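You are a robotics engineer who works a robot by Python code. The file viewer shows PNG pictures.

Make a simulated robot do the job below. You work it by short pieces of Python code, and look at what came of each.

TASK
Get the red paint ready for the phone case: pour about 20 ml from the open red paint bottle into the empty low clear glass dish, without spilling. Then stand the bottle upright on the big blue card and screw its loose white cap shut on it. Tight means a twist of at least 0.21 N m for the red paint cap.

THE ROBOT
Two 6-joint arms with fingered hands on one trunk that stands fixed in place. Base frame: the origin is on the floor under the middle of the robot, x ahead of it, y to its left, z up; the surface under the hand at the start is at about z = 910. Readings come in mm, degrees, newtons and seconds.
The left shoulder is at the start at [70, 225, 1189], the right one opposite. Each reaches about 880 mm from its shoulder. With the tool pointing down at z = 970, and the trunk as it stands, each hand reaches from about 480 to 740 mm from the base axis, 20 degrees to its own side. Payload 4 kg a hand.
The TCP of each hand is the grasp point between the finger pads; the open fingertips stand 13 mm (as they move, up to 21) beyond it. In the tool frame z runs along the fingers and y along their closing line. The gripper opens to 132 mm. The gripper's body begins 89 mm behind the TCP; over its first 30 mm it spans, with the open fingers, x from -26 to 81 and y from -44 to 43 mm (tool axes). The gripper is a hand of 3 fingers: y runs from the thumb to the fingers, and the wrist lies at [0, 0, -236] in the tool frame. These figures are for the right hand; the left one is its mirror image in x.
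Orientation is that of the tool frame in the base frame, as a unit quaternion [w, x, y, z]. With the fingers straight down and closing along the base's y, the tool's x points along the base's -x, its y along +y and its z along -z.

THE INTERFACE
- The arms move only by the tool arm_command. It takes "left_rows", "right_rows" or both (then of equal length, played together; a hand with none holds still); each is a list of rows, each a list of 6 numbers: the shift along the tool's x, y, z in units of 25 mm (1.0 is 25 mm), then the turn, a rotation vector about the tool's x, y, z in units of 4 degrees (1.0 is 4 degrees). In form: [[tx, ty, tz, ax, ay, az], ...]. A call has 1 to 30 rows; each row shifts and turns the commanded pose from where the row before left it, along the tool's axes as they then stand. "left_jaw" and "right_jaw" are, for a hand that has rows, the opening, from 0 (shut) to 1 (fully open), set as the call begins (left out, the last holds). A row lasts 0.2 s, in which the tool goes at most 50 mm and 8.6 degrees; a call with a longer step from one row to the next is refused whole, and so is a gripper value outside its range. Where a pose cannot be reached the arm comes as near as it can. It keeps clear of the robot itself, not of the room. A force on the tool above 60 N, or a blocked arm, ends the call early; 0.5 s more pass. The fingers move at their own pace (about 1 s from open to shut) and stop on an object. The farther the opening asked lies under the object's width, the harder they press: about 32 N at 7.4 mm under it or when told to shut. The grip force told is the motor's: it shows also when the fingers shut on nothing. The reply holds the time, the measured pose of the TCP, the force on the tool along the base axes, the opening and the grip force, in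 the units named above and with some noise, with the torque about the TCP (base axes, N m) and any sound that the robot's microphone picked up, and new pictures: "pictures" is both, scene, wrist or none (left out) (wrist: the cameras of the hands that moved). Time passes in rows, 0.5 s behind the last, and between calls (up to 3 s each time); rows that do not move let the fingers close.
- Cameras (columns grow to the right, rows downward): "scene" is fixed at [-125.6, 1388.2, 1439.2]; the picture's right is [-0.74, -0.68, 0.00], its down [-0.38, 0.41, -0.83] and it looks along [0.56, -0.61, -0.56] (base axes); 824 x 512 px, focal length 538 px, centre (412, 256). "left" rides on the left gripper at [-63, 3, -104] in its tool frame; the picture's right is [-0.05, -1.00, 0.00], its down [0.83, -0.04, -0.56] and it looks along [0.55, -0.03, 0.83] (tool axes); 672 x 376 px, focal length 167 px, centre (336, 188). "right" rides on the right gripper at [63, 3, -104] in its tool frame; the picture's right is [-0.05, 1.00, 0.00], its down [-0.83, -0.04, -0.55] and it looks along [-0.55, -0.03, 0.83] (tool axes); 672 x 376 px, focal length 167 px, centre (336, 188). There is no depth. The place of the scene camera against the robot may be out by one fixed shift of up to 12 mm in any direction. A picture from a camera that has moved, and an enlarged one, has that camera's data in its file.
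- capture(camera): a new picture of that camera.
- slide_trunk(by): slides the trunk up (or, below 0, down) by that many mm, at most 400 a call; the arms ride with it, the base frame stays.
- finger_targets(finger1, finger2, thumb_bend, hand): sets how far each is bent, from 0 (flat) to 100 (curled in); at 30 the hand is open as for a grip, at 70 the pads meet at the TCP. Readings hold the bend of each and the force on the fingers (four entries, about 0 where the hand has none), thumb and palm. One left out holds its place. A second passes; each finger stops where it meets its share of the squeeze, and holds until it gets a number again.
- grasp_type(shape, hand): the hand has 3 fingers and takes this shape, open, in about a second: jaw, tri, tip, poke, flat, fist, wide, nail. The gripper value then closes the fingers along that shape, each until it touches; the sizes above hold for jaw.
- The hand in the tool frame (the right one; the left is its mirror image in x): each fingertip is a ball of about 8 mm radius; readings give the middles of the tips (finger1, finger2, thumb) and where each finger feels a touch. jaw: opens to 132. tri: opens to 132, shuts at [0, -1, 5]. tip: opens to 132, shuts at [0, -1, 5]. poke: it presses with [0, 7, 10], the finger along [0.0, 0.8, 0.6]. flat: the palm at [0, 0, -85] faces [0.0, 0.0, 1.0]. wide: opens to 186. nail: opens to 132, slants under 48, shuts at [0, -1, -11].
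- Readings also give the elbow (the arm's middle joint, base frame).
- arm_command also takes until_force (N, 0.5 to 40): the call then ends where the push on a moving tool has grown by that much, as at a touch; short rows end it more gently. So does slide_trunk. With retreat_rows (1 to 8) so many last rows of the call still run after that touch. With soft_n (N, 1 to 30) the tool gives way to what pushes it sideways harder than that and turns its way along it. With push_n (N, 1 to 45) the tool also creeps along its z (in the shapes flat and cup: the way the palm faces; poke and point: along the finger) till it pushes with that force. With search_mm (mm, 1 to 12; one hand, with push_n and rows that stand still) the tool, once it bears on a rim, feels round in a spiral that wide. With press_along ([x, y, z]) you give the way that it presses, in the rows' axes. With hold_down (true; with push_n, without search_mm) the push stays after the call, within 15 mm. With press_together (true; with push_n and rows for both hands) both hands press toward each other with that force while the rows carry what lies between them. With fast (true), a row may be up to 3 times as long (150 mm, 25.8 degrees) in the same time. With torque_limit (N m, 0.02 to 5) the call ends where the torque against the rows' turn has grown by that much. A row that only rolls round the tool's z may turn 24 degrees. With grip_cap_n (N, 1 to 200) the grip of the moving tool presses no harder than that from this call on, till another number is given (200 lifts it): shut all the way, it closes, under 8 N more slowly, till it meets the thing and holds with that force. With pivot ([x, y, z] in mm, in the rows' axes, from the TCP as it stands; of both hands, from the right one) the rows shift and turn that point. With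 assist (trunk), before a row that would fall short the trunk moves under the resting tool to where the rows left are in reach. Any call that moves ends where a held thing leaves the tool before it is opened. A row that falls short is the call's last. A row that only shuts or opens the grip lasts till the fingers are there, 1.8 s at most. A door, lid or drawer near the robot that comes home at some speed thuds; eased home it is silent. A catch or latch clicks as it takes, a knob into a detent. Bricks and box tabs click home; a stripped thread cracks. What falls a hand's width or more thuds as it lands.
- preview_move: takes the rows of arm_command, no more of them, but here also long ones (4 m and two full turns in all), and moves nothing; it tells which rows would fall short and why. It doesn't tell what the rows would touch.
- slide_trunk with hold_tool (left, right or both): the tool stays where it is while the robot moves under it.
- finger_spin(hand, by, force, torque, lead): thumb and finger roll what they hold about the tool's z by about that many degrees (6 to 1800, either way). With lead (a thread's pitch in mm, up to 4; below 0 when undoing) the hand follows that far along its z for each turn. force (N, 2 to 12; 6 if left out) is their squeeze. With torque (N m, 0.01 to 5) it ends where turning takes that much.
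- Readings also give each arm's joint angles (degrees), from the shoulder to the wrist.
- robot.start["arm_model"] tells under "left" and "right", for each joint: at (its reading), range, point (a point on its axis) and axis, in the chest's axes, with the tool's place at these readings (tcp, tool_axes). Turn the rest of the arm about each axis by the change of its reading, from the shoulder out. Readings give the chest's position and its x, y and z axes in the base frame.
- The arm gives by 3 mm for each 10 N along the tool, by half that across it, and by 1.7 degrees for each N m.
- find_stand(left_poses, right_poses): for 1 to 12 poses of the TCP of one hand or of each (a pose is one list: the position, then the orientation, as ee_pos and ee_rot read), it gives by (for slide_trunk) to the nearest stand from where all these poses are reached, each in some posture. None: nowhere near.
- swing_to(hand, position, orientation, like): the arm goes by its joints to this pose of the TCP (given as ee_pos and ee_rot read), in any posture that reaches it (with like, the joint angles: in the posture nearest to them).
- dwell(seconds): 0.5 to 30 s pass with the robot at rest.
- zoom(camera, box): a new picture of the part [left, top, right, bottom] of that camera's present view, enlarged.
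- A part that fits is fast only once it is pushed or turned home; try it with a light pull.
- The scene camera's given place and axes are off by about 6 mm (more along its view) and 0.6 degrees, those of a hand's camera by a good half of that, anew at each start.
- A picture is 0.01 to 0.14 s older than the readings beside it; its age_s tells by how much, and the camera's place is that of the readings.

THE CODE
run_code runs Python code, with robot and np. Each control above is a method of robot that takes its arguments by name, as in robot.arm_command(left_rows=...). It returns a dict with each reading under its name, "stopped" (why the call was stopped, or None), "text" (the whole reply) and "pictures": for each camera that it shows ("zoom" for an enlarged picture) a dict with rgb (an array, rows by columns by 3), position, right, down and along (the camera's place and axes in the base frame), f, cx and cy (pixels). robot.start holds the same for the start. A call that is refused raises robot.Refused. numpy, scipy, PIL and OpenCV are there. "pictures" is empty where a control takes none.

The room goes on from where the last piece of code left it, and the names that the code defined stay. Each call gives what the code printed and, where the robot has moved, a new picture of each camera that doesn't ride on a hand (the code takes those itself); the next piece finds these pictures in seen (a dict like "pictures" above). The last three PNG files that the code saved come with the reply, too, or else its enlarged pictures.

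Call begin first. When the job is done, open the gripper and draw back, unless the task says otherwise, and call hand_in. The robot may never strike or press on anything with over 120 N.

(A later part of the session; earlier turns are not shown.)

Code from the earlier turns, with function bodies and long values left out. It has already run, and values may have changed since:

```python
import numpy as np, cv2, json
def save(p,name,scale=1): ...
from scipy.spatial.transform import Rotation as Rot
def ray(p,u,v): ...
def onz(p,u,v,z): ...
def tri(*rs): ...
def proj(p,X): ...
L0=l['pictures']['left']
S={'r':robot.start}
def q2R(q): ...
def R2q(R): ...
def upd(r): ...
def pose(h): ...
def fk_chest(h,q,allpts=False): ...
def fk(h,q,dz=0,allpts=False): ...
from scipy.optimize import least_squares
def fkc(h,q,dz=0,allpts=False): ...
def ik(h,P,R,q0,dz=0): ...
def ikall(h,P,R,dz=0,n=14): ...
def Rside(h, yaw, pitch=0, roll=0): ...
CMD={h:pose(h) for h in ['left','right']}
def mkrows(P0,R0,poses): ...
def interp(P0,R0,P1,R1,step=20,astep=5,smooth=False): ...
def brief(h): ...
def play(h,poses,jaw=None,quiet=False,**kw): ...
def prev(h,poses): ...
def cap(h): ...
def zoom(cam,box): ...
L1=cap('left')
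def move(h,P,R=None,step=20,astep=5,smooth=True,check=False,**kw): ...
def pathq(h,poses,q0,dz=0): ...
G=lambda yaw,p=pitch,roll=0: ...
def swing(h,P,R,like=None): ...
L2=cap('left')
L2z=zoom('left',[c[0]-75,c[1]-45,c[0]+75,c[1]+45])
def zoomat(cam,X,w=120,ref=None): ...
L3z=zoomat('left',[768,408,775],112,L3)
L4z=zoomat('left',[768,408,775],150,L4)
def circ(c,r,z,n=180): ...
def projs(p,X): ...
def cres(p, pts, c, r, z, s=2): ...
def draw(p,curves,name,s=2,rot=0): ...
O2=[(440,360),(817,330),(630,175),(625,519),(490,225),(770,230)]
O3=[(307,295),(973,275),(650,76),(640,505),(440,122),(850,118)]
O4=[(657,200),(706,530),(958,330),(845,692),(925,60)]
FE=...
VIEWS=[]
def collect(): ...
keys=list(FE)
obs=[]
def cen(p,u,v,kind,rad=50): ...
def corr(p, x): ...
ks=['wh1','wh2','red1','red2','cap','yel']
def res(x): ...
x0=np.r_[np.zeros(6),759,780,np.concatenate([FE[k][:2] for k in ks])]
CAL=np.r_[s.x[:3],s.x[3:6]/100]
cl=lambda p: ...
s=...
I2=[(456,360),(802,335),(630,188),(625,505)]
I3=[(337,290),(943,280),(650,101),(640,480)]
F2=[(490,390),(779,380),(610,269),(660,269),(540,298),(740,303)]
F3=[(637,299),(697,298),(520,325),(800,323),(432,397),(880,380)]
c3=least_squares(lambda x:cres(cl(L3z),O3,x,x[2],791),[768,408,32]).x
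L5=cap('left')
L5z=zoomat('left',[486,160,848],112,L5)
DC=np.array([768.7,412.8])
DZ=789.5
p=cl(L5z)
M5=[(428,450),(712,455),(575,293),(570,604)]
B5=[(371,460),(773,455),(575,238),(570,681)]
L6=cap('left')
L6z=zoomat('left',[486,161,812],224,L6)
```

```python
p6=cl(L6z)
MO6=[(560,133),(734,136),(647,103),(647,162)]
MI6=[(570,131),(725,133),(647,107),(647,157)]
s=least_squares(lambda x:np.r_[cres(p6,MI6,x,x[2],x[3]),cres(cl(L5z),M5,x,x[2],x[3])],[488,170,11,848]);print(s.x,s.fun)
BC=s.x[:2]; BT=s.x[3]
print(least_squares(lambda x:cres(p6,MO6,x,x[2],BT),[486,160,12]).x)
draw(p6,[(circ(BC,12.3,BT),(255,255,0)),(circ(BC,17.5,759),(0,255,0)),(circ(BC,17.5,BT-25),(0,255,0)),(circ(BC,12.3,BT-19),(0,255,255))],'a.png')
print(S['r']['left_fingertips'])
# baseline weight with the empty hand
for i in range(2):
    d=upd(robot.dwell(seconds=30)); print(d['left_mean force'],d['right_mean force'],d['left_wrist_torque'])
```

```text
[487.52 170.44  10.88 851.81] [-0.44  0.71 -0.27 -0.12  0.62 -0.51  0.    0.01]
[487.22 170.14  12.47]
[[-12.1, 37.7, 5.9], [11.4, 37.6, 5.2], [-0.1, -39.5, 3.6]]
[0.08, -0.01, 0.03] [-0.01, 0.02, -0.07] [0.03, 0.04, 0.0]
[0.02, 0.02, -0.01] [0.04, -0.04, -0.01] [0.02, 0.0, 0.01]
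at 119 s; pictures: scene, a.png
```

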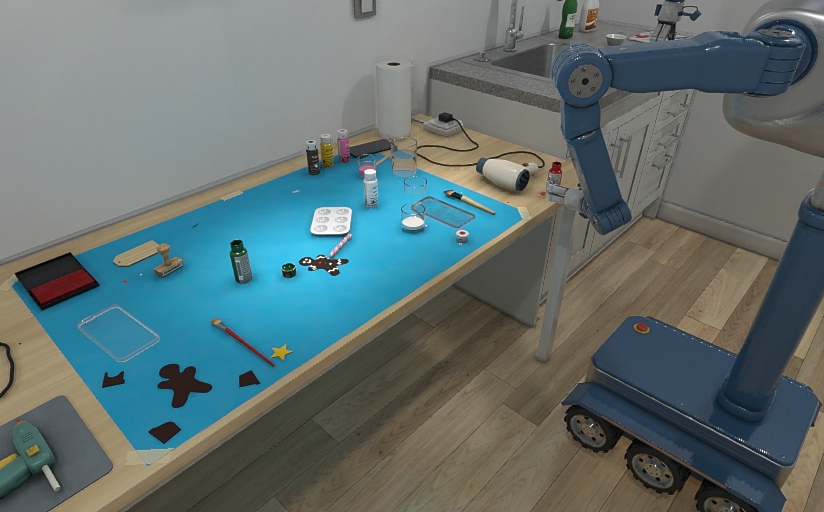

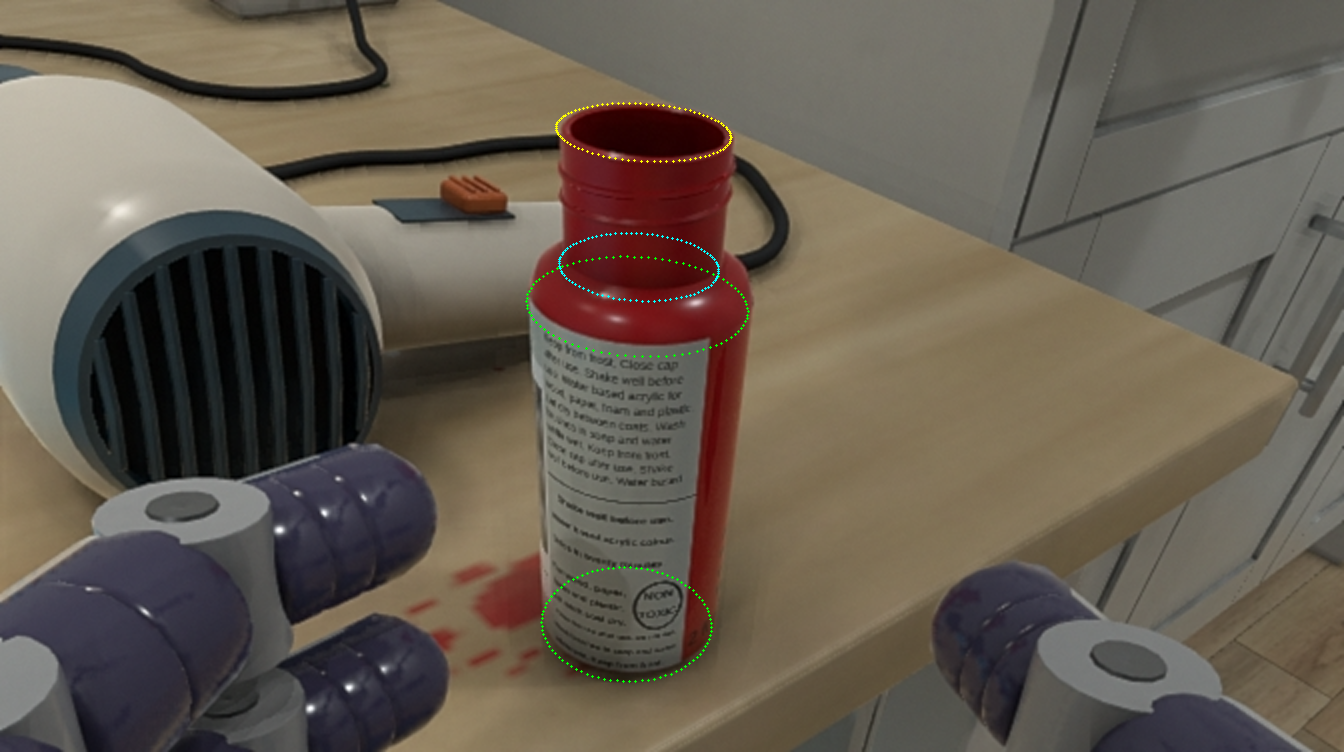

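```python
BC=np.array([487.3,170.2]); BT=852.0
Rg=G(-40,12)
Pg=np.r_[BC,797]-Rg@np.array([0,-1,3.5])
move('left',Pg-50*Rg[:,2],Rg)
move('left',Pg,Rg,step=8,until_force=4)
L7=cap('left'); save(L7,'a.png',2)
p=cl(L7); P,R=pose('left')
L7z=zoomat('left',np.r_[BC,822],336,L7)
tips=[P+R@np.array(t) for t in S['r']['left_fingertips']]
draw(cl(L7z),[(circ(BC,12.3,BT),(255,255,0)),(circ(BC,17.5,797),(0,255,0))]+[(circ(t,8,t[2]),(0,255,255)) for t in tips],'b.png')
```

```text
left t 120.1 pos [448.1 203.8 806.8] cmd err [ 0.2 -0.8 -1.3] [-0.2 -0.1  0.1] F [0.3, -0.1, -0.5] T [0.01, -0.03, 0.01] open 61.2 0.1 q [91.1, 35.9, 0.0, 114.3, 107.7, -84.9, -113.5] chest z 1188.9 stopped None
left t 123.0 pos [484.8 174.3 797.7] cmd err [-0.5  1.1 -0. ] [-0.2 -0.   0.1] F [-0.7, -0.2, 0.3] T [-0.03, 0.01, 0.02] open 61.2 0.0 q [90.2, 23.9, 0.0, 110.3, 118.4, -88.2, -108.6] chest z 1188.9 stopped None
at 123 s; pictures: scene, a.png, b.png
```

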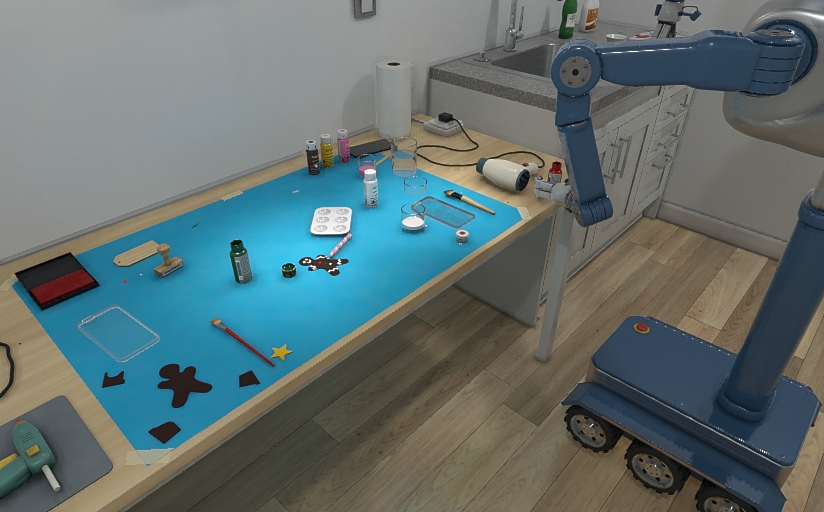

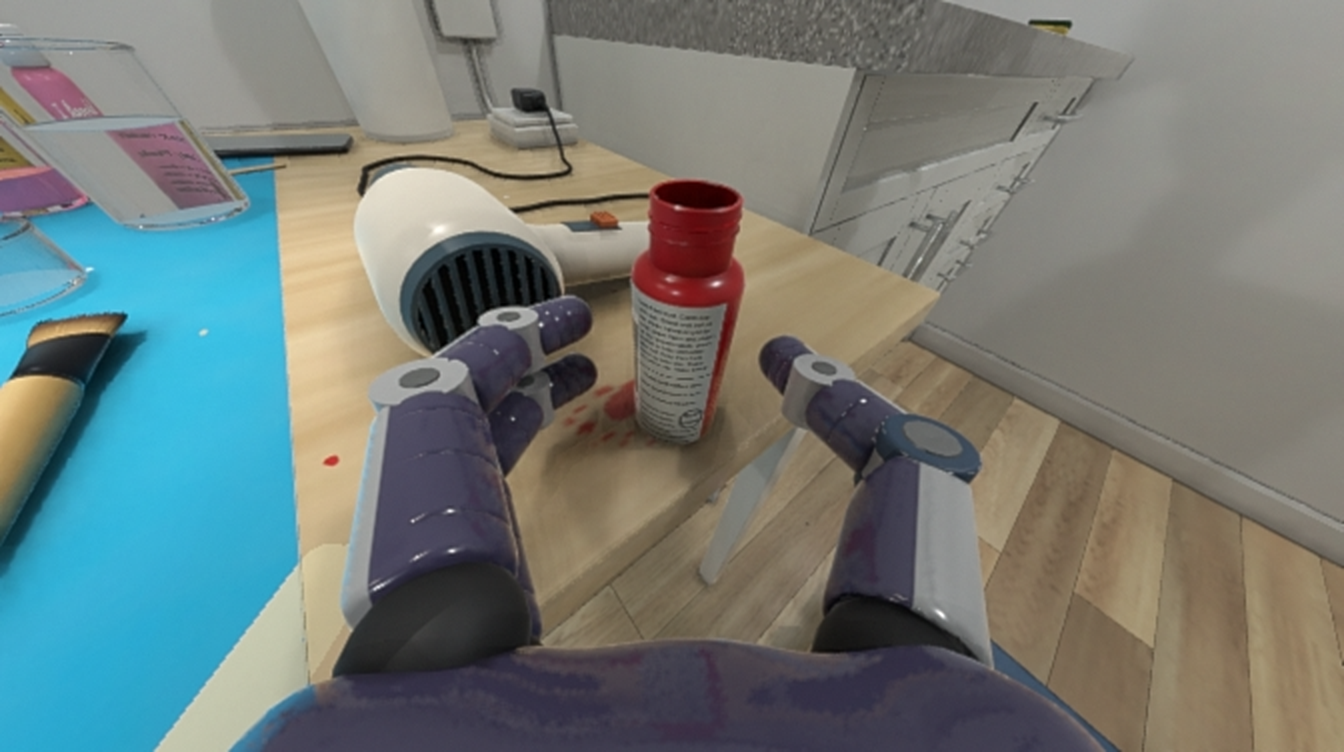

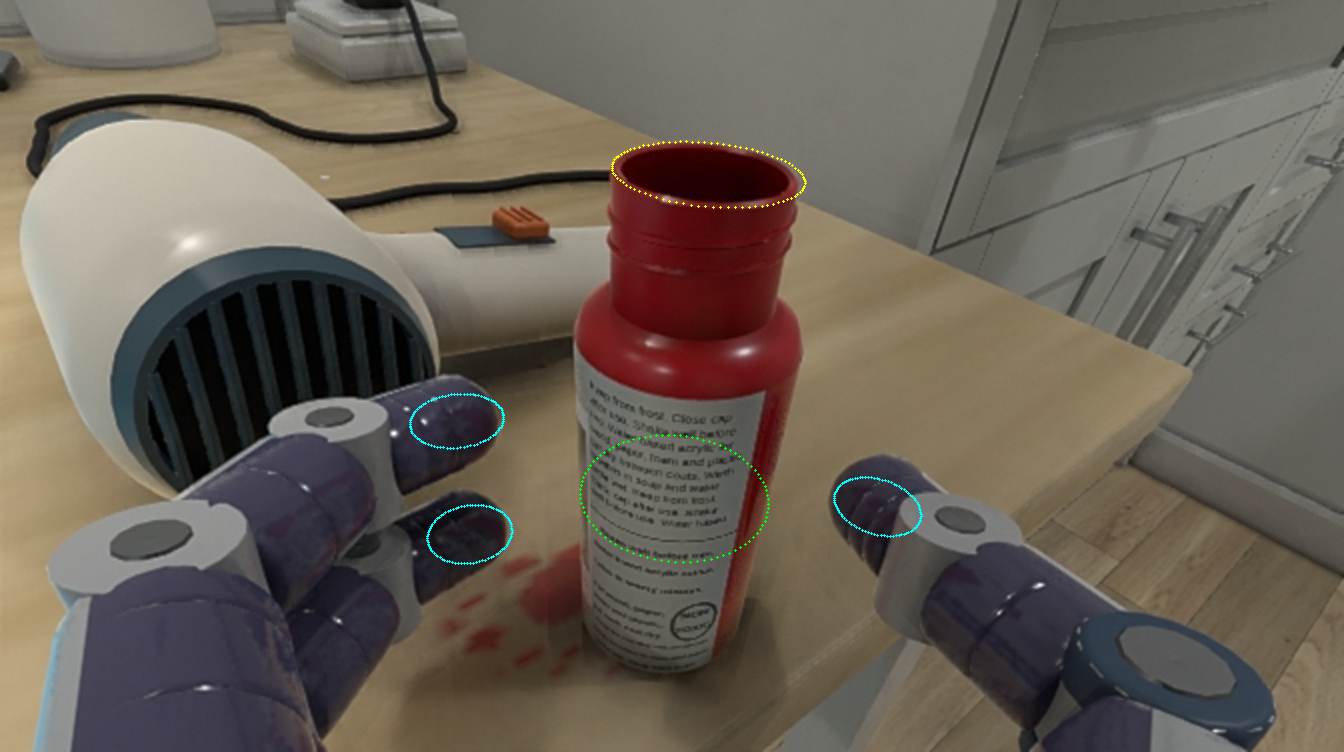

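```python
def hold(h,n=5,**kw): return play(h,[CMD[h]]*n,**kw)
def fing(h='left'):
    r=S['r']; print({k:v for k,v in r.items() if k.startswith(h) and ('finger' in k or 'touch' in k or 'mean' in k or 'bend' in k)})
r=hold('left',8,jaw=0.0,grip_cap_n=6); fing()
r=hold('left',5,jaw=0.0,grip_cap_n=14); print(r['text'])
L8=cap('left'); L8z=zoomat('left',np.r_[BC,822],336,L8); P,R=pose('left')
tips=[P+R@np.array(t) for t in S['r']['left_fingertips']]
draw(cl(L8z),[(circ(BC,12.3,BT),(255,255,0)),(circ(BC,17.5,797),(0,255,0))]+[(circ(t,8,t[2]),(0,255,255)) for t in tips],'b.png')
```

```text
left t 126.1 pos [484.7 174.4 797.7] cmd err [-0.6  1.2 -0. ] [-0.2 -0.   0.1] F [-0.2, 1.1, -0.3] T [0.01, -0.01, 0.03] open 29.8 5.5 q [90.2, 23.9, 0.0, 110.4, 118.4, -88.2, -108.6] chest z 1188.9 stopped None
{'left_bend': [61.0, 61.0, 61.0], 'left_finger forces': [3.3, 3.3, 0.0, 0.0, 6.5, 0.1], 'left_fingertips': [[-11.6, 22.2, 5.9], [12.7, 23.0, 5.2], [0.4, -23.5, 3.7]], 'left_mean force': [0.14, 0.1, 0.01], 'left_touch': [[-10.2, 16.7, 4.7], [12.5, 17.3, 5.4], [-0.4, -16.5, 3.7]]}
left t 127.2 pos [484.7 174.4 797.7] cmd err [-0.6  1.2 -0. ] [-0.2 -0.   0.1] F [0.5, 0.4, -1.3] T [0.01, 0.0, 0.02] open 28.9 14.0 q [90.2, 24.0, 0.0, 110.4, 118.4, -88.2, -108.6] chest z 1188.9 stopped None
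time_s: 127.2
left_ee_pos: [484.7, 174.4, 797.7]
left_ee_rot: [0.592, 0.264, 0.73, -0.216]
left_wrist_force: [0.5, 0.4, -1.3]
left_mean force: [-0.01, -0.17, 0.01]
left_wrist_torque: [0.01, 0.0, 0.02]
left_opening: 28.9
left_gripper_force: 14.0
left_shape: jaw
left_bend: [62.0, 61.0, 61.0]
left_finger forces: [6.9, 6.8, 0.0, 0.0, 13.7, 0.0]
left_fingertips: [[-11.6, 22.2, 5.9], [12.0, 22.7, 4.4], [-0.2, -23.3, 4.3]]
left_touch: [[-11.2, 17.4, 5.3], [11.8, 17.1, 5.5], [0.5, -17.3, 4.0]]
left_joint angles: [90.2, 24.0, 0.0, 110.4, 118.4, -88.2, -108.6]
left_elbow: [363.2, 357.8, 1160.2]
right_ee_pos: [491.6, -399.3, 1030.8]
right_ee_rot: [0.002, -0.008, 1.0, 0.004]
right_wrist_force: [0.4, 1.4, 0.0]
right_mean force: [-0.11, 0.08, -0.19]
right_wrist_torque: [-0.03, -0.01, 0.0]
right_opening: 132.1
right_gripper_force: 0.1
right_shape: jaw
right_bend: [30.0, 30.0, 30.0]
right_finger forces: [0.1, 0.0, 0.0, 0.0, 0.0, 0.0]
right_fingertips: [[11.6, 74.0, 5.4], [-12.4, 73.9, 6.4], [-0.5, -75.4, 4.4]]
right_joint angles: [161.0, 39.8, 0.0, 104.0, -43.8, -59.1, -80.7]
right_elbow: [177.2, -431.5, 1413.3]
left joints allow a turn about the tool's z of: [60.0, -270.0]
trunk travel left (down, up): [-722.0, 118.0]
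chest position: [22.3, -0.3, 1188.9]
chest axes: [[0.9998, 0.0, -0.0191], [0.0, 1.0, 0.0], [0.0191, 0.0, 0.9998]]
at 127 s; pictures: scene, b.png
```

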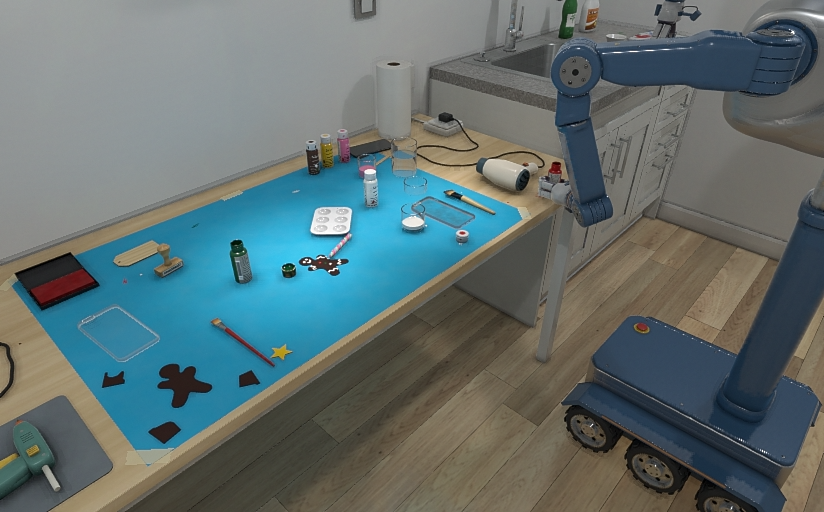

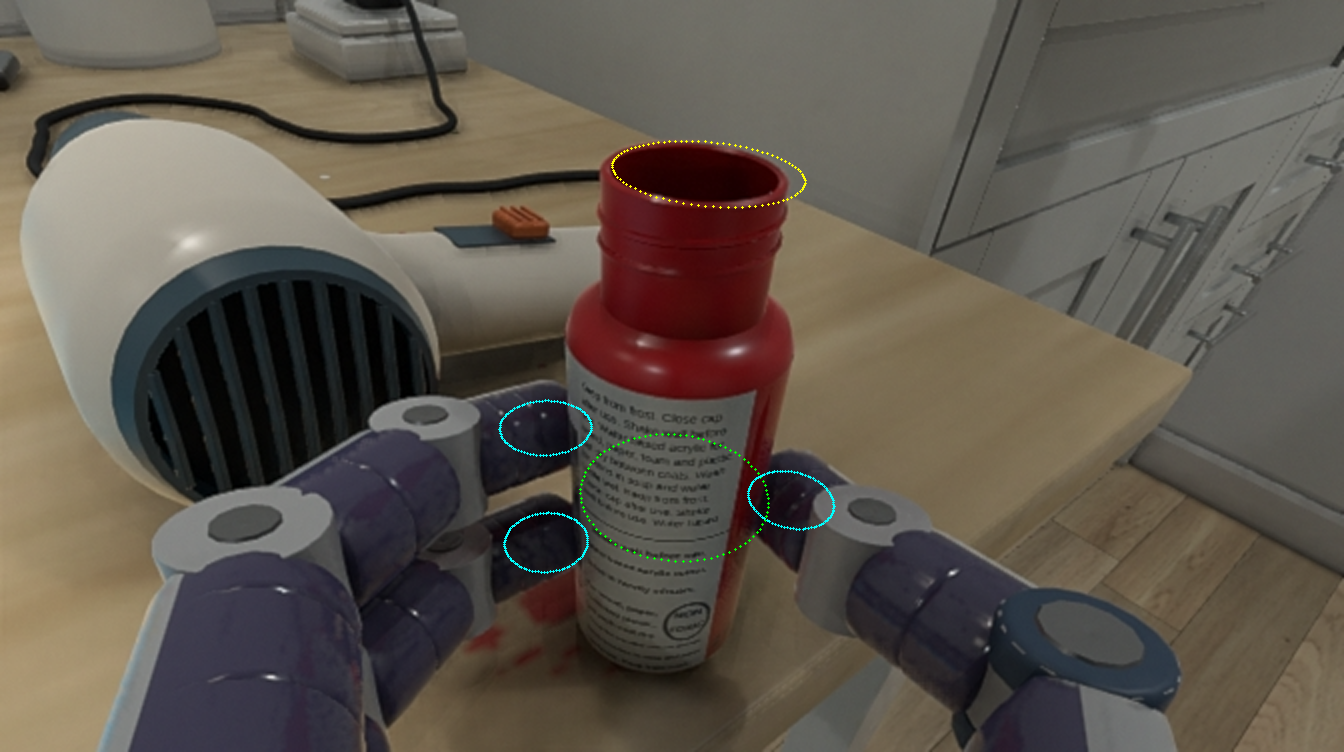

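```python
Pg_meas,Rg_meas=pose('left')
move('left',Pg+[0,0,25],Rg,step=5)
fing()
W0=[]
for i in range(6):
    d=upd(robot.dwell(seconds=30)); W0.append(d['left_mean force'])
print(W0,np.mean(W0,0)); fing()
L9=cap('left'); P,R=pose('left')
MT=Rg_meas.T@(np.r_[BC,BT]-Pg_meas); bT=Rg_meas.T@np.array([0,0,1.])
print(MT,bT)
L9z=zoomat('left',P+R@(MT-30*bT),336,L9); save(L9z,'a.png',2)
```

```text
left t 129.3 pos [485.9 173.6 822.2] cmd err [ 0.6  0.4 -0.5] [-0.1  0.   0.2] F [-0.2, -0.2, -1.3] T [-0.01, 0.0, -0.02] open 28.9 14.0 q [95.2, 26.8, 0.0, 115.1, 116.7, -85.6, -110.3] chest z 1188.9 stopped None
{'left_bend': [62.0, 61.0, 61.0], 'left_finger forces': [6.9, 6.7, 0.0, 0.0, 13.6, 0.0], 'left_fingertips': [[-11.6, 22.2, 5.9], [12.0, 22.7, 4.4], [-0.2, -23.3, 4.3]], 'left_mean force': [-0.01, -0.17, 0.01], 'left_touch': [[-11.6, 15.9, 5.0], [12.0, 17.4, 5.1], [0.0, -17.1, 3.6]]}
[[0.0, 0.04, -0.74], [0.01, -0.04, -0.8], [-0.04, 0.01, -0.78], [-0.02, -0.02, -0.74], [-0.02, 0.0, -0.77], [0.0, -0.02, -0.68]] [-0.01 -0.01 -0.75]
{'left_bend': [62.0, 62.0, 61.0], 'left_finger forces': [6.9, 7.6, 0.1, 0.0, 14.5, 0.1], 'left_fingertips': [[-11.6, 22.2, 5.9], [12.0, 22.7, 4.4], [-0.2, -23.3, 4.3]], 'left_mean force': [0.0, -0.02, -0.68], 'left_touch': [[-11.0, 16.4, 6.0], [12.3, 16.2, 5.2], [-0.2, -16.9, 3.4]]}
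[-54.1   -1.71  -6.57] [-0.98 -0.   -0.21]
at 309 s; pictures: scene, a.png
```

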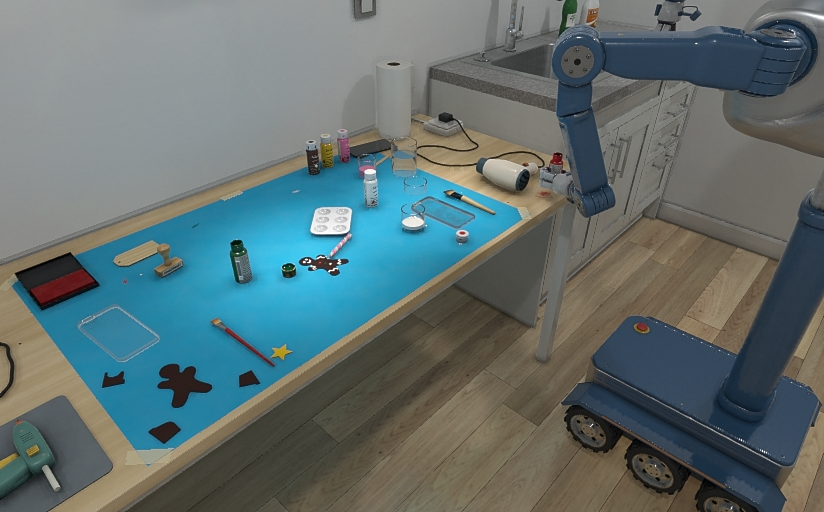

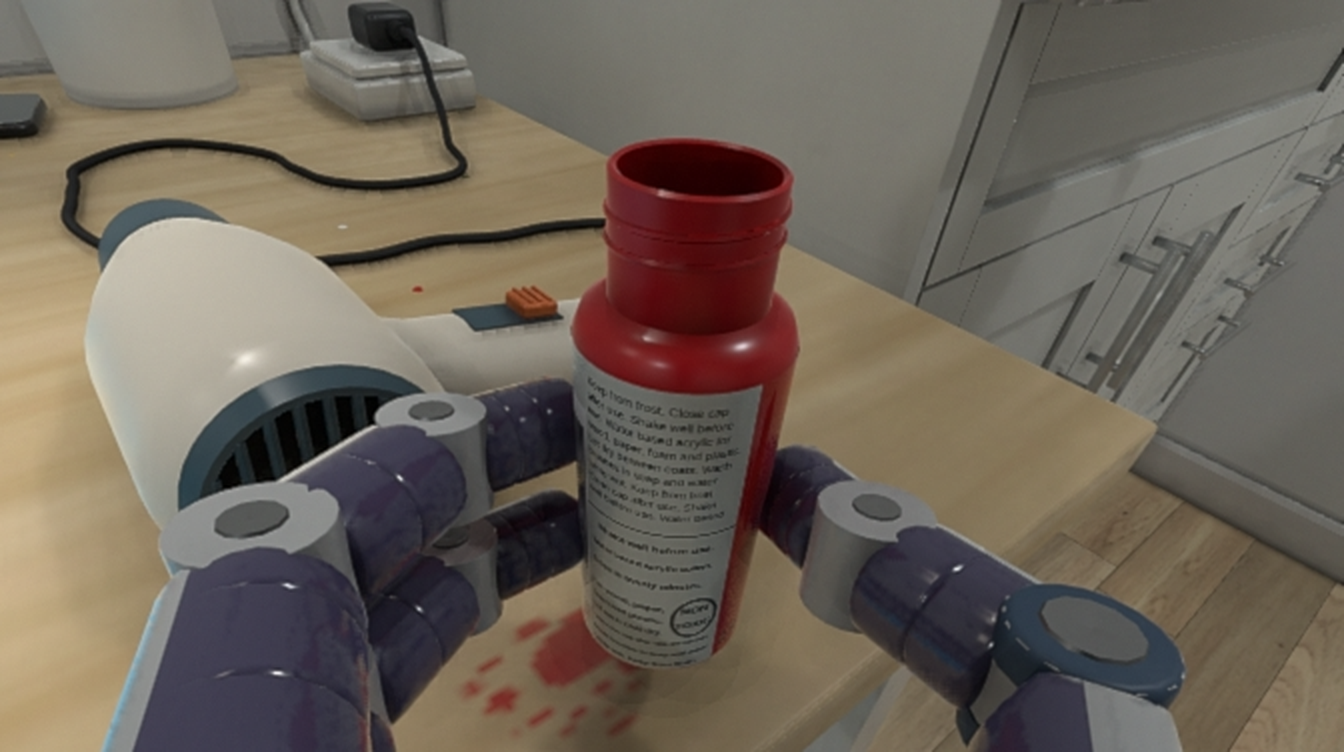

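```python
def totool(p,u,v,xplane,P,R):
    o,d=ray(p,u,v); o=R.T@(o-P); d=R.T@d
    return o+d*(xplane-o[0])/d[0]
p=cl(L9z)
for u,v,xp in [(431,410,-22),(251,518,-23),(876,506,-11),(1093,628,-13),(160,550,-22)]:
    print(totool(p,u/2,v/2,xp,P,R))
MT=np.array([-54.1,0.1,-6.6])
# pour curve
zz,xx,yy=np.meshgrid(np.arange(1.75,93,.5),np.arange(-17,17.1,.5),np.arange(-17,17.1,.5),indexing='ij')
rin=np.interp(zz,[0,69,76,93],[16.2,16.2,11,11]); m=xx**2+yy**2<=rin**2
vz,vx=zz[m],xx[m]
def vret(th):
    t=np.radians(th); return float(((vz*np.cos(t)-vx*np.sin(t))<=93*np.cos(t)-11*np.sin(t)).sum()*.125/1000)
print({th:round(vret(th),1) for th in [0,30,40,50,55,60,65,70,73,76,78,80,82,84,86,90]})
YA=-12
def pourR(th):
    dl=np.interp(th,[0,10,55,180],[-3,-3,32,32])
    a=np.array([np.cos(np.radians(YA)),np.sin(np.radians(YA)),0])
    return Rot.from_rotvec(-a*np.radians(th)).as_matrix()@Rot.from_euler('z',dl,degrees=True).as_matrix()@G(YA,12)
HD=np.array([-np.sin(np.radians(YA)),np.cos(np.radians(YA)),0])
def pourpose(th,lip):
    R=pourR(th); t=np.radians(th)
    mc=np.array(lip,float)-12*(np.cos(t)*HD-np.sin(t)*np.array([0,0,1.]))
    return mc-R@MT,R
SPH=[((sx*12,22.5,5),9) for sx in (-1,1)]+[((sx*13,41,-10),13) for sx in (-1,1)]+[((sx*13,55,-36),16) for sx in (-1,1)]+[((sx*13,33,-85),17) for sx in (-1,1)]+[((0,-52,-40),16),((-65,3,-108),24),((0,0,-115),48),((0,0,-236),50)]
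e1=np.cross(bT,[0,1,0]);e1/=np.linalg.norm(e1);e2=np.cross(bT,e1)
for hh,rr in [(0,12.5),(-6,13),(-12,13),(-17,12.5)]+[(k,17.6) for k in np.linspace(-22,-93,12)]:
    for a in np.linspace(0,2*np.pi,24,endpoint=False): SPH.append((tuple(MT+hh*bT+rr*(np.cos(a)*e1+np.sin(a)*e2)),0))
SC=np.array([s[0] for s in SPH],float);SR=np.array([s[1] for s in SPH],float)
def clear(P,R):
    X=SC@R.T+P
    ct=(X[:,2]-SR-np.where((X[:,0]<725)&(X[:,0]>520),773,760))
    rr=np.linalg.norm(X[:,:2]-DC,axis=1)
    cd=np.hypot(np.maximum(rr-32.5,0),np.maximum(X[:,2]-DZ,0))-SR
    return ct.min(),cd.min(),int(ct.argmin()),int(cd.argmin())
LIPXY=DC-7*HD[:2]
for th in [0,10,20,30,40,50,55,60,65,70,75,80,85,90,95]:
    for zl in range(800,920):
        c=clear(*pourpose(th,np.r_[LIPXY,zl]))
        if c[0]>11 and c[1]>9: break
    print(th,zl,np.round(c,1),pourpose(th,np.r_[LIPXY,zl])[0])
```

```text
[-22.    36.89 -13.07]
[-23.    46.84 -45.35]
[-11.   -31.8  -16.41]
[-13.   -49.46 -45.98]
[-22.    53.67 -50.4 ]
{0: 66.3, 30: 63.9, 40: 62.8, 50: 60.5, 55: 58.6, 60: 56.1, 65: 52.5, 70: 47.2, 73: 42.5, 76: 36.3, 78: 31.7, 80: 27.1, 82: 22.5, 84: 17.9, 86: 13.6, 90: 6.5}
0 892 [ 38.9   9.4 381.  382. ] [760.09 395.36 837.71]
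10 892 [ 39.4   9.9 390.  390. ] [758.17 386.31 840.59]
20 888 [ 29.7   9.2   5.  390. ] [756.28 377.29 841.26]
30 880 [23.3  9.2  5.   3. ] [754.68 369.24 839.55]
40 871 [20.6  9.5  5.   3. ] [753.44 362.44 838.26]
50 851 [11.3  9.9  5.   2. ] [752.59 357.12 827.09]
55 846 [11.7 10.3  3.   2. ] [752.33 355.08 826.84]
60 842 [11.8  9.8  3.   2. ] [752.03 353.65 827.52]
65 837 [11.3  9.2  3.   2. ] [751.81 352.61 827.31]
70 832 [11.1  9.1  3.   2. ] [751.67 351.99 827.17]
75 827 [11.1  9.4  5.   2. ] [751.63 351.79 827.07]
80 823 [11.9 10.5  5.   2. ] [751.68 352.01 827.97]
85 818 [11.3 11.1  4.   2. ] [751.81 352.64 827.84]
90 815 [11.2 12.5  4.   2. ] [752.03 353.68 829.62]
95 812 [11.2 13.6  4.   2. ] [752.34 355.13 831.3 ]
at 309 s; pictures: none, as the robot has not moved
```

```python
SC[2:4]=[(-13,37,-13),(13,37,-13)];SR[2:4]=12
SC[4:6]=[(-13,47,-46),(13,47,-46)];SR[4:6]=15
def lipz(th): return float(np.interp(th,[0,10,20,30,40,50,60,70,80,90,100],[900,899,893,883,871,853,839,828,819,812,808]))
def PP(th,off=np.zeros(3)): return pourpose(th,np.r_[LIPXY,lipz(th)]+off)
for th in range(0,101,10): print(th,np.round(clear(*PP(th)),1),PP(th)[0])
print(pathq('left',[PP(th) for th in range(0,101,10)],[100,25,0,73,134,-57,-74]).round(0))
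move('left',Pg+[0,0,95],Rg,step=12)
P0,R0=PP(0)
move('left',[P0[0],P0[1],Pg[2]+95],R0,step=18)
move('left',P0,R0,step=10)
L10=cap('left'); save(L10,'a.png',2)
save(zoom('scene',[370,130,480,230]),'b.png')
```

```text
0 [ 46.9  17.4 381.  382. ] [760.09 395.36 845.71]
10 [ 46.4  16.9 390.  390. ] [758.17 386.31 847.59]
20 [ 40.6  14.2   5.  390. ] [756.28 377.29 846.26]
30 [34.1 16.2  5.   3. ] [754.68 369.24 842.55]
40 [30.2 15.3  5.   3. ] [753.44 362.44 838.26]
50 [18.2 17.5  3.   2. ] [752.59 357.12 829.09]
60 [14.4 13.1  3.   2. ] [752.03 353.65 824.52]
70 [12.9 11.5  3.   2. ] [751.67 351.99 823.17]
80 [14.4 12.3  3.   2. ] [751.68 352.01 823.97]
90 [18.4 14.   3.   2. ] [752.03 353.68 826.62]
100 [22.8 16.3  4.   2. ] [752.73 356.97 831.83]
[[ 91.  27.   0.  62. 129. -58. -68.   0.]
 [ 91.  27.   0.  62. 127. -60. -57.   0.]
 [ 95.  25.   0.  69. 136. -57. -54.   0.]
 [ 98.  23.   0.  74. 144. -53. -48.   0.]
 [101.  21.   0.  77. 149. -47. -41.   0.]
 [103.  20.   0.  78. 151. -38. -31.   0.]
 [104.  21.   0.  76. 141. -32. -13.   0.]
 [103.  23.   0.  73. 126. -32.   8.   0.]
 [101.  25.   0.  68. 112. -36.  28.   0.]
 [ 98.  26.   0.  63. 101. -41.  46.   0.]
 [ 95.  27.   0.  56.  95. -48.  62.   0.]]
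left t 311.4 pos [483.9 172.5 892.3] cmd err [-1.4 -0.7 -0.4] [-0.2 -0.1  0.1] F [0.0, -0.2, -1.6] T [0.01, 0.03, -0.02] open 28.6 14.2 q [109.6, 37.5, 0.0, 126.5, 112.1, -74.4, -114.5] chest z 1188.9 stopped None
left t 318.2 pos [759.7 394.9 894.9] cmd err [-0.4 -0.5  2.2] [-0.2  0.1 -0.1] F [-0.1, 0.6, -0.4] T [-0.01, 0.02, 0.0] open 28.6 13.8 q [101.3, 30.4, 0.0, 70.6, 125.4, -55.7, -69.9] chest z 1188.9 stopped None
left t 320.3 pos [758.8 394.9 845.9] cmd err [-1.3 -0.5  0.2] [-0.2  0.1 -0.1] F [-0.6, 0.0, -0.1] T [0.02, 0.0, -0.01] open 28.5 13.7 q [91.8, 27.7, 0.0, 62.6, 128.6, -58.4, -67.9] chest z 1188.9 stopped None
at 320 s; pictures: scene, a.png, b.png
```

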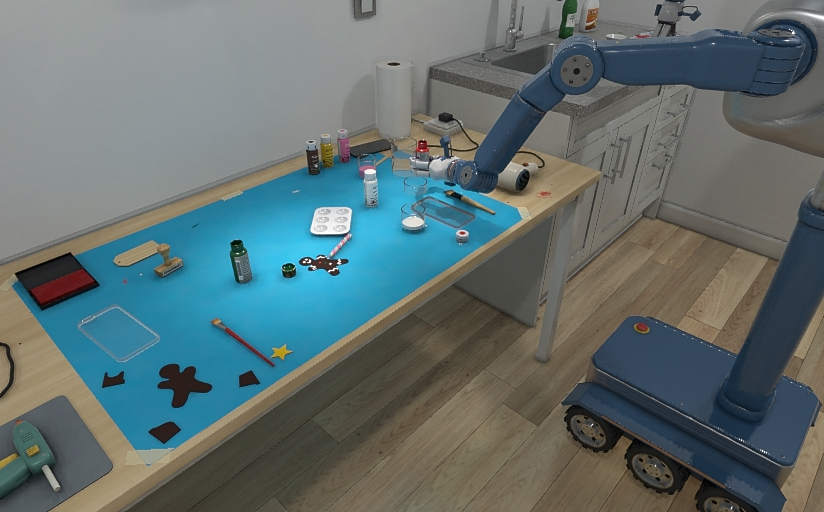

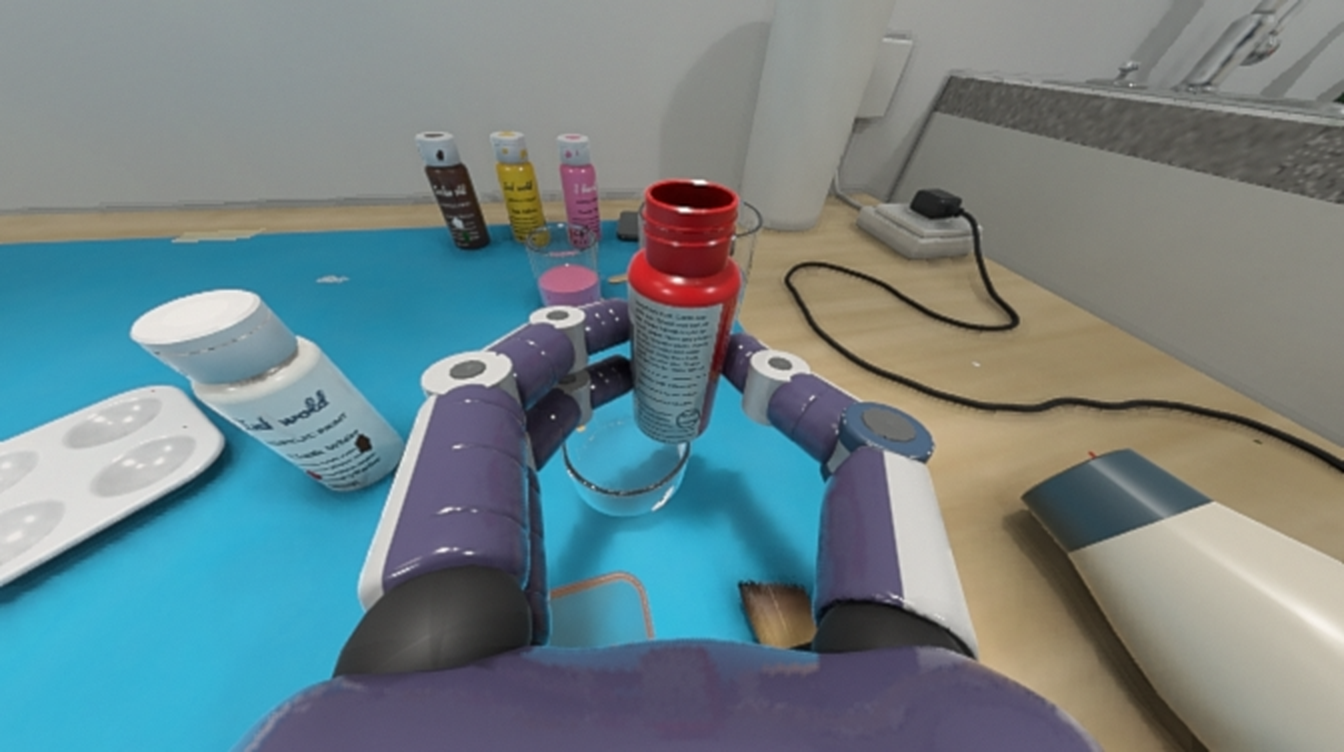

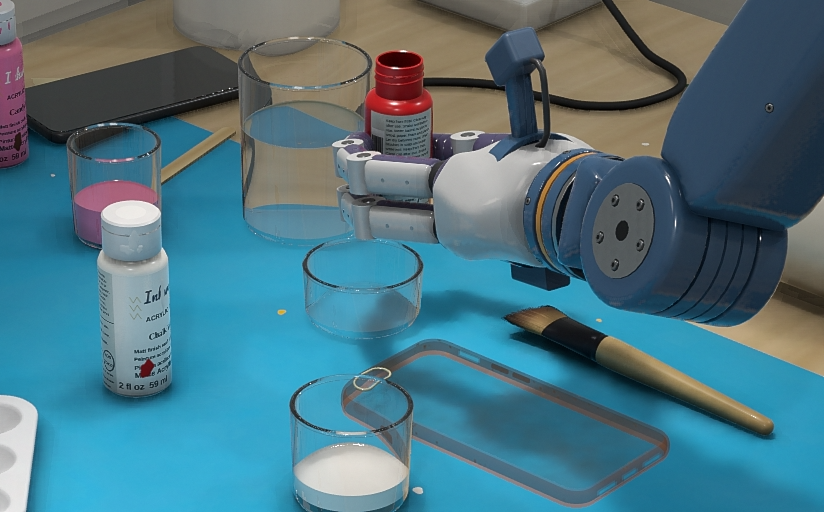

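```python
TH=[0.0]; OFF=np.zeros(3)
def tilt(to,rate=2.0,extra=0,**kw):
    n=max(1,int(np.ceil(abs(to-TH[0])/rate)))
    poses=[PP(t,OFF) for t in np.linspace(TH[0],to,n+1)[1:]]
    poses+= [poses[-1]]*extra
    r=play('left',poses,**kw); TH[0]=to; return r
def real_theta():
    P,R=pose('left'); b=R@bT; th=np.degrees(np.arccos(b[2]))
    hd=np.r_[b[:2],0];hd/=np.linalg.norm(hd); t=np.radians(th)
    lip=P+R@MT+12*(np.cos(t)*hd-np.sin(t)*np.array([0,0,1.]))
    return th,lip
print(prev('left',[PP(t) for t in np.linspace(3,90,30)]))
tilt(45,2.0); print(real_theta())
L11=cap('left'); th,lip=real_theta(); P,R=pose('left')
line=np.array([[lip[0],lip[1],z] for z in np.linspace(lip[2],763,40)])
draw(cl(L11),[(circ(DC,32.2,DZ),(255,255,0)),(line,(0,255,0))],'a.png')
save(zoom('scene',[375,140,465,215]),'b.png')
```

```text
every row is in reach
left fingertips at the last pose, as now bent (base frame): [[749.0, 365.0, 804.0], [740.0, 343.0, 807.0], [767.0, 350.0, 844.0]]
left t 325.4 pos [752.4 358.9 834.2] cmd err [-0.6 -0.7  0.6] [-0.1  0.1  0. ] F [-0.1, 0.1, -0.9] T [-0.02, -0.01, 0.02] open 28.5 14.2 q [102.6, 20.7, 0.0, 78.6, 151.0, -42.6, -36.6] chest z 1188.9 stopped None
(np.float64(45.002745864844265), array([766.77, 405.32, 862.58]))
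at 327 s; pictures: scene, a.png, b.png
```

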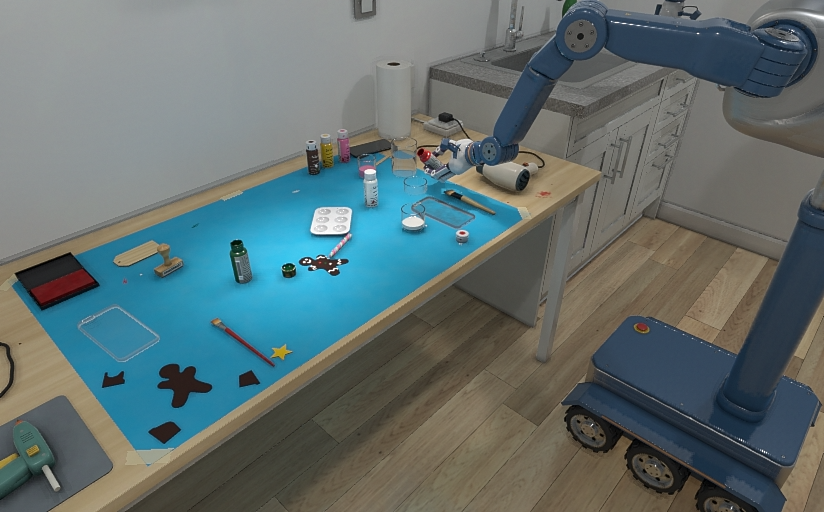

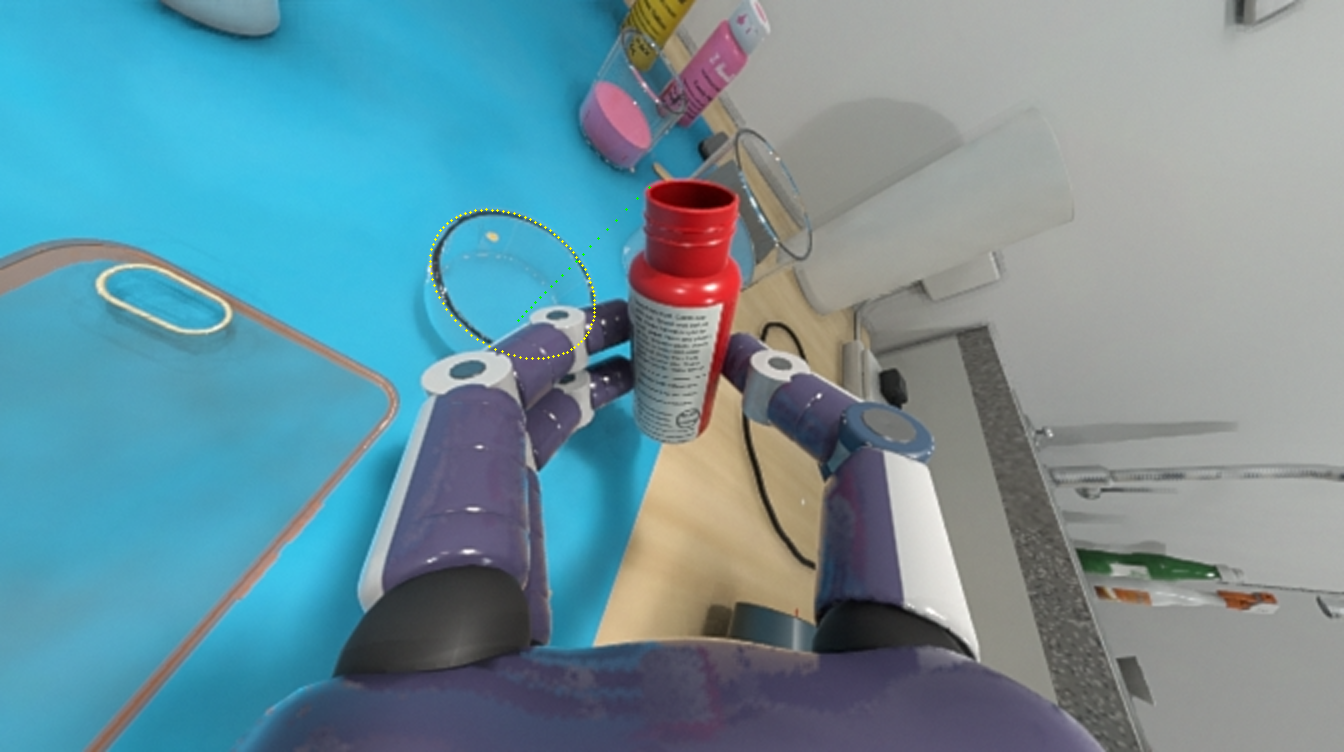

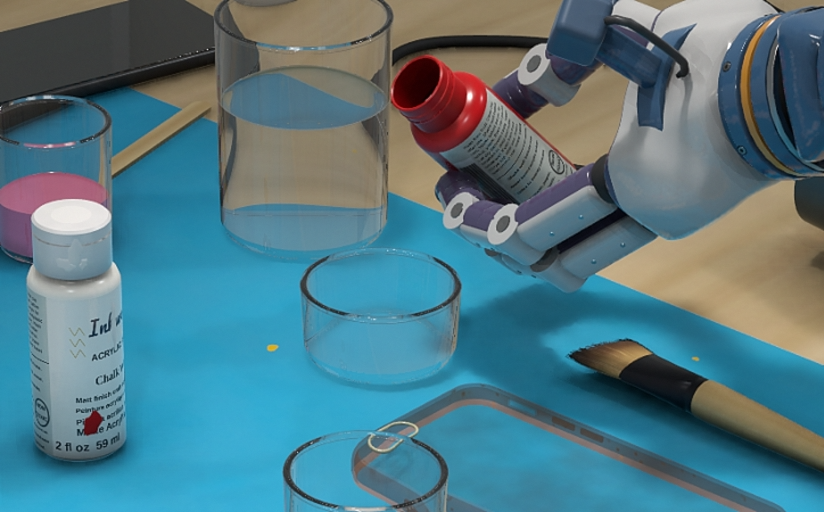

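```python
def redmask(p):
    im=p['rgb'].astype(float); return (im[...,0]>im[...,1]*1.6+15)&(im[...,0]>im[...,2]*1.4+10)
def redin(p,z=764,r=27):
    m=np.zeros(p['rgb'].shape[:2],np.uint8)
    cv2.fillPoly(m,[projs(cl(p),circ(DC,r,z)).round().astype(np.int32)],1)
    return int((redmask(p)&(m>0)).sum()),int(m.sum())
shots=[]
for th in [50,54,57,60,62]:
    r=tilt(th,1.5,extra=3,quiet=True,pictures='wrist'); p=r['pictures']['left']
    n=redin(p); print(th,S['r']['time_s'],n,real_theta(),S['r']['left_mean force'])
    zs=zoom('scene',[395,145,445,200]); shots.append(zs['rgb'].astype(np.uint8))
    if n[0]>3: break
save(p,'a.png',2); save(zs,'b.png'); print(zs['rgb'].shape)
```

```text
50 329.1 (0, 3053) (np.float64(49.72073778162203), array([767.65, 405.97, 853.19])) [0.27, -0.1, -0.96]
54 330.4 (0, 3212) (np.float64(53.95815654317874), array([768.43, 406.74, 848.11])) [-0.02, -0.11, -0.64]
57 332.8 (0, 3415) (np.float64(57.11338064754363), array([768.04, 406.29, 843.63])) [-0.05, -0.08, -0.81]
60 335.1 (0, 3733) (np.float64(60.02222709375461), array([766.15, 407.19, 837.99])) [-0.17, -0.22, -0.85]
62 337.3 (0, 3903) (np.float64(61.923940860950665), array([765.84, 407.57, 836.39])) [0.19, 0.13, -0.75]
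(512, 824, 3)
at 338 s; pictures: scene, a.png, b.png
```

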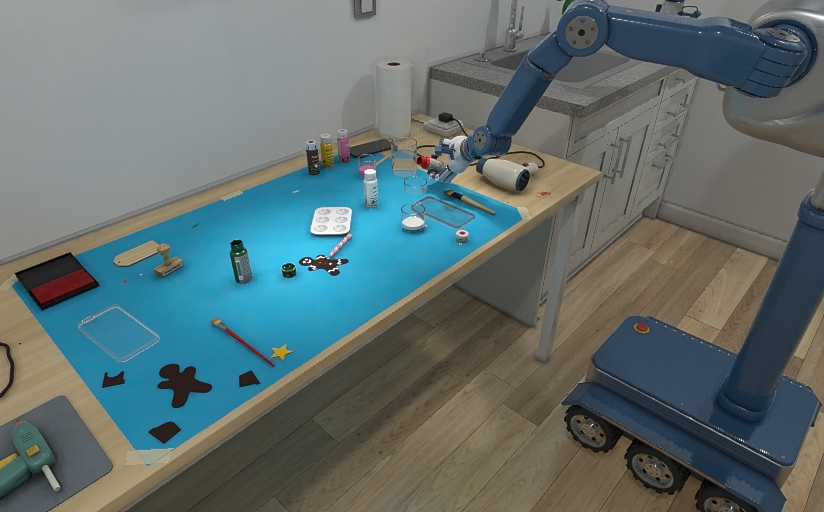

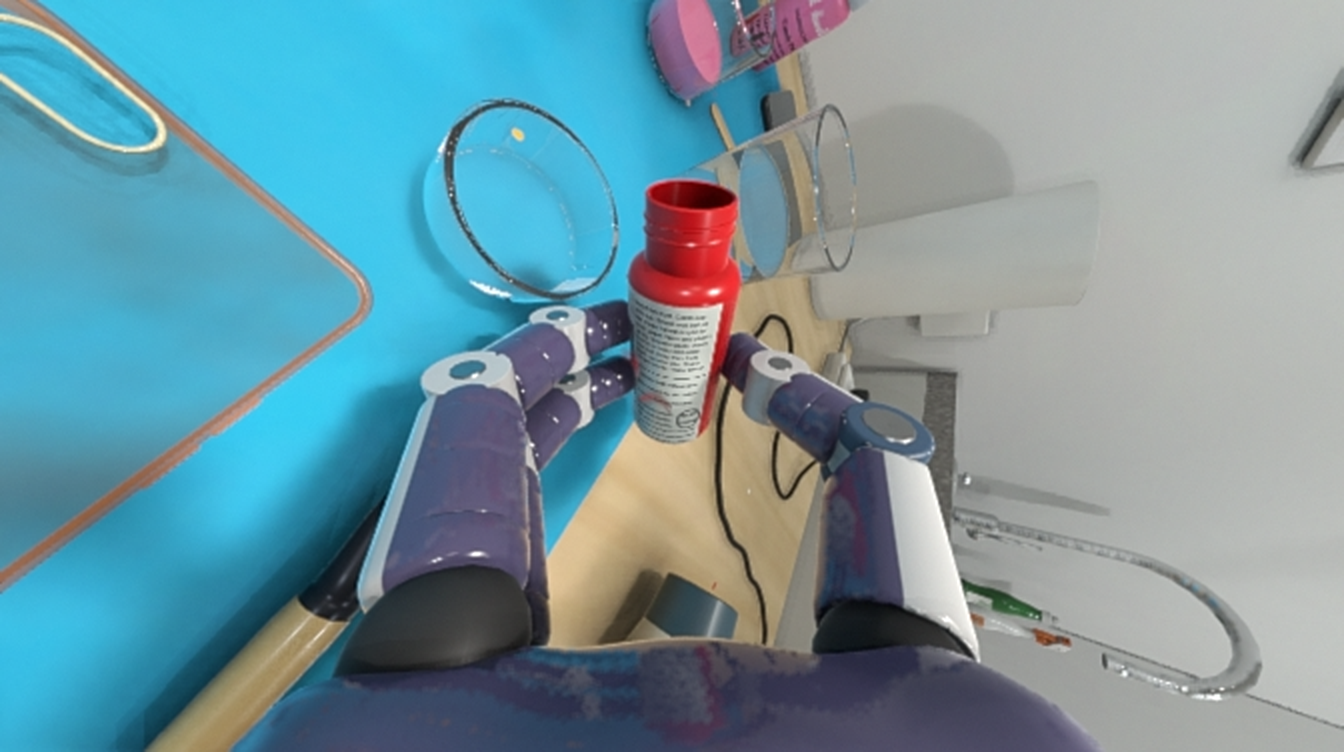

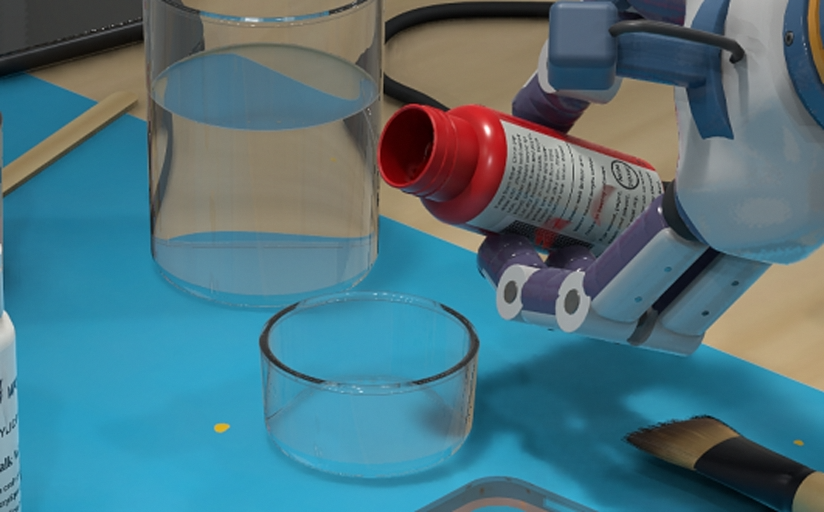

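```python
save(zoom('left',[250,130,430,231]),'a.png',2)
save(zoom('left',[200,45,400,157]),'b.png',2)
save(zoom('scene',[412,150,452,180]),'c.png')
```

```text
at 339 s; pictures: a.png, b.png, c.png
```

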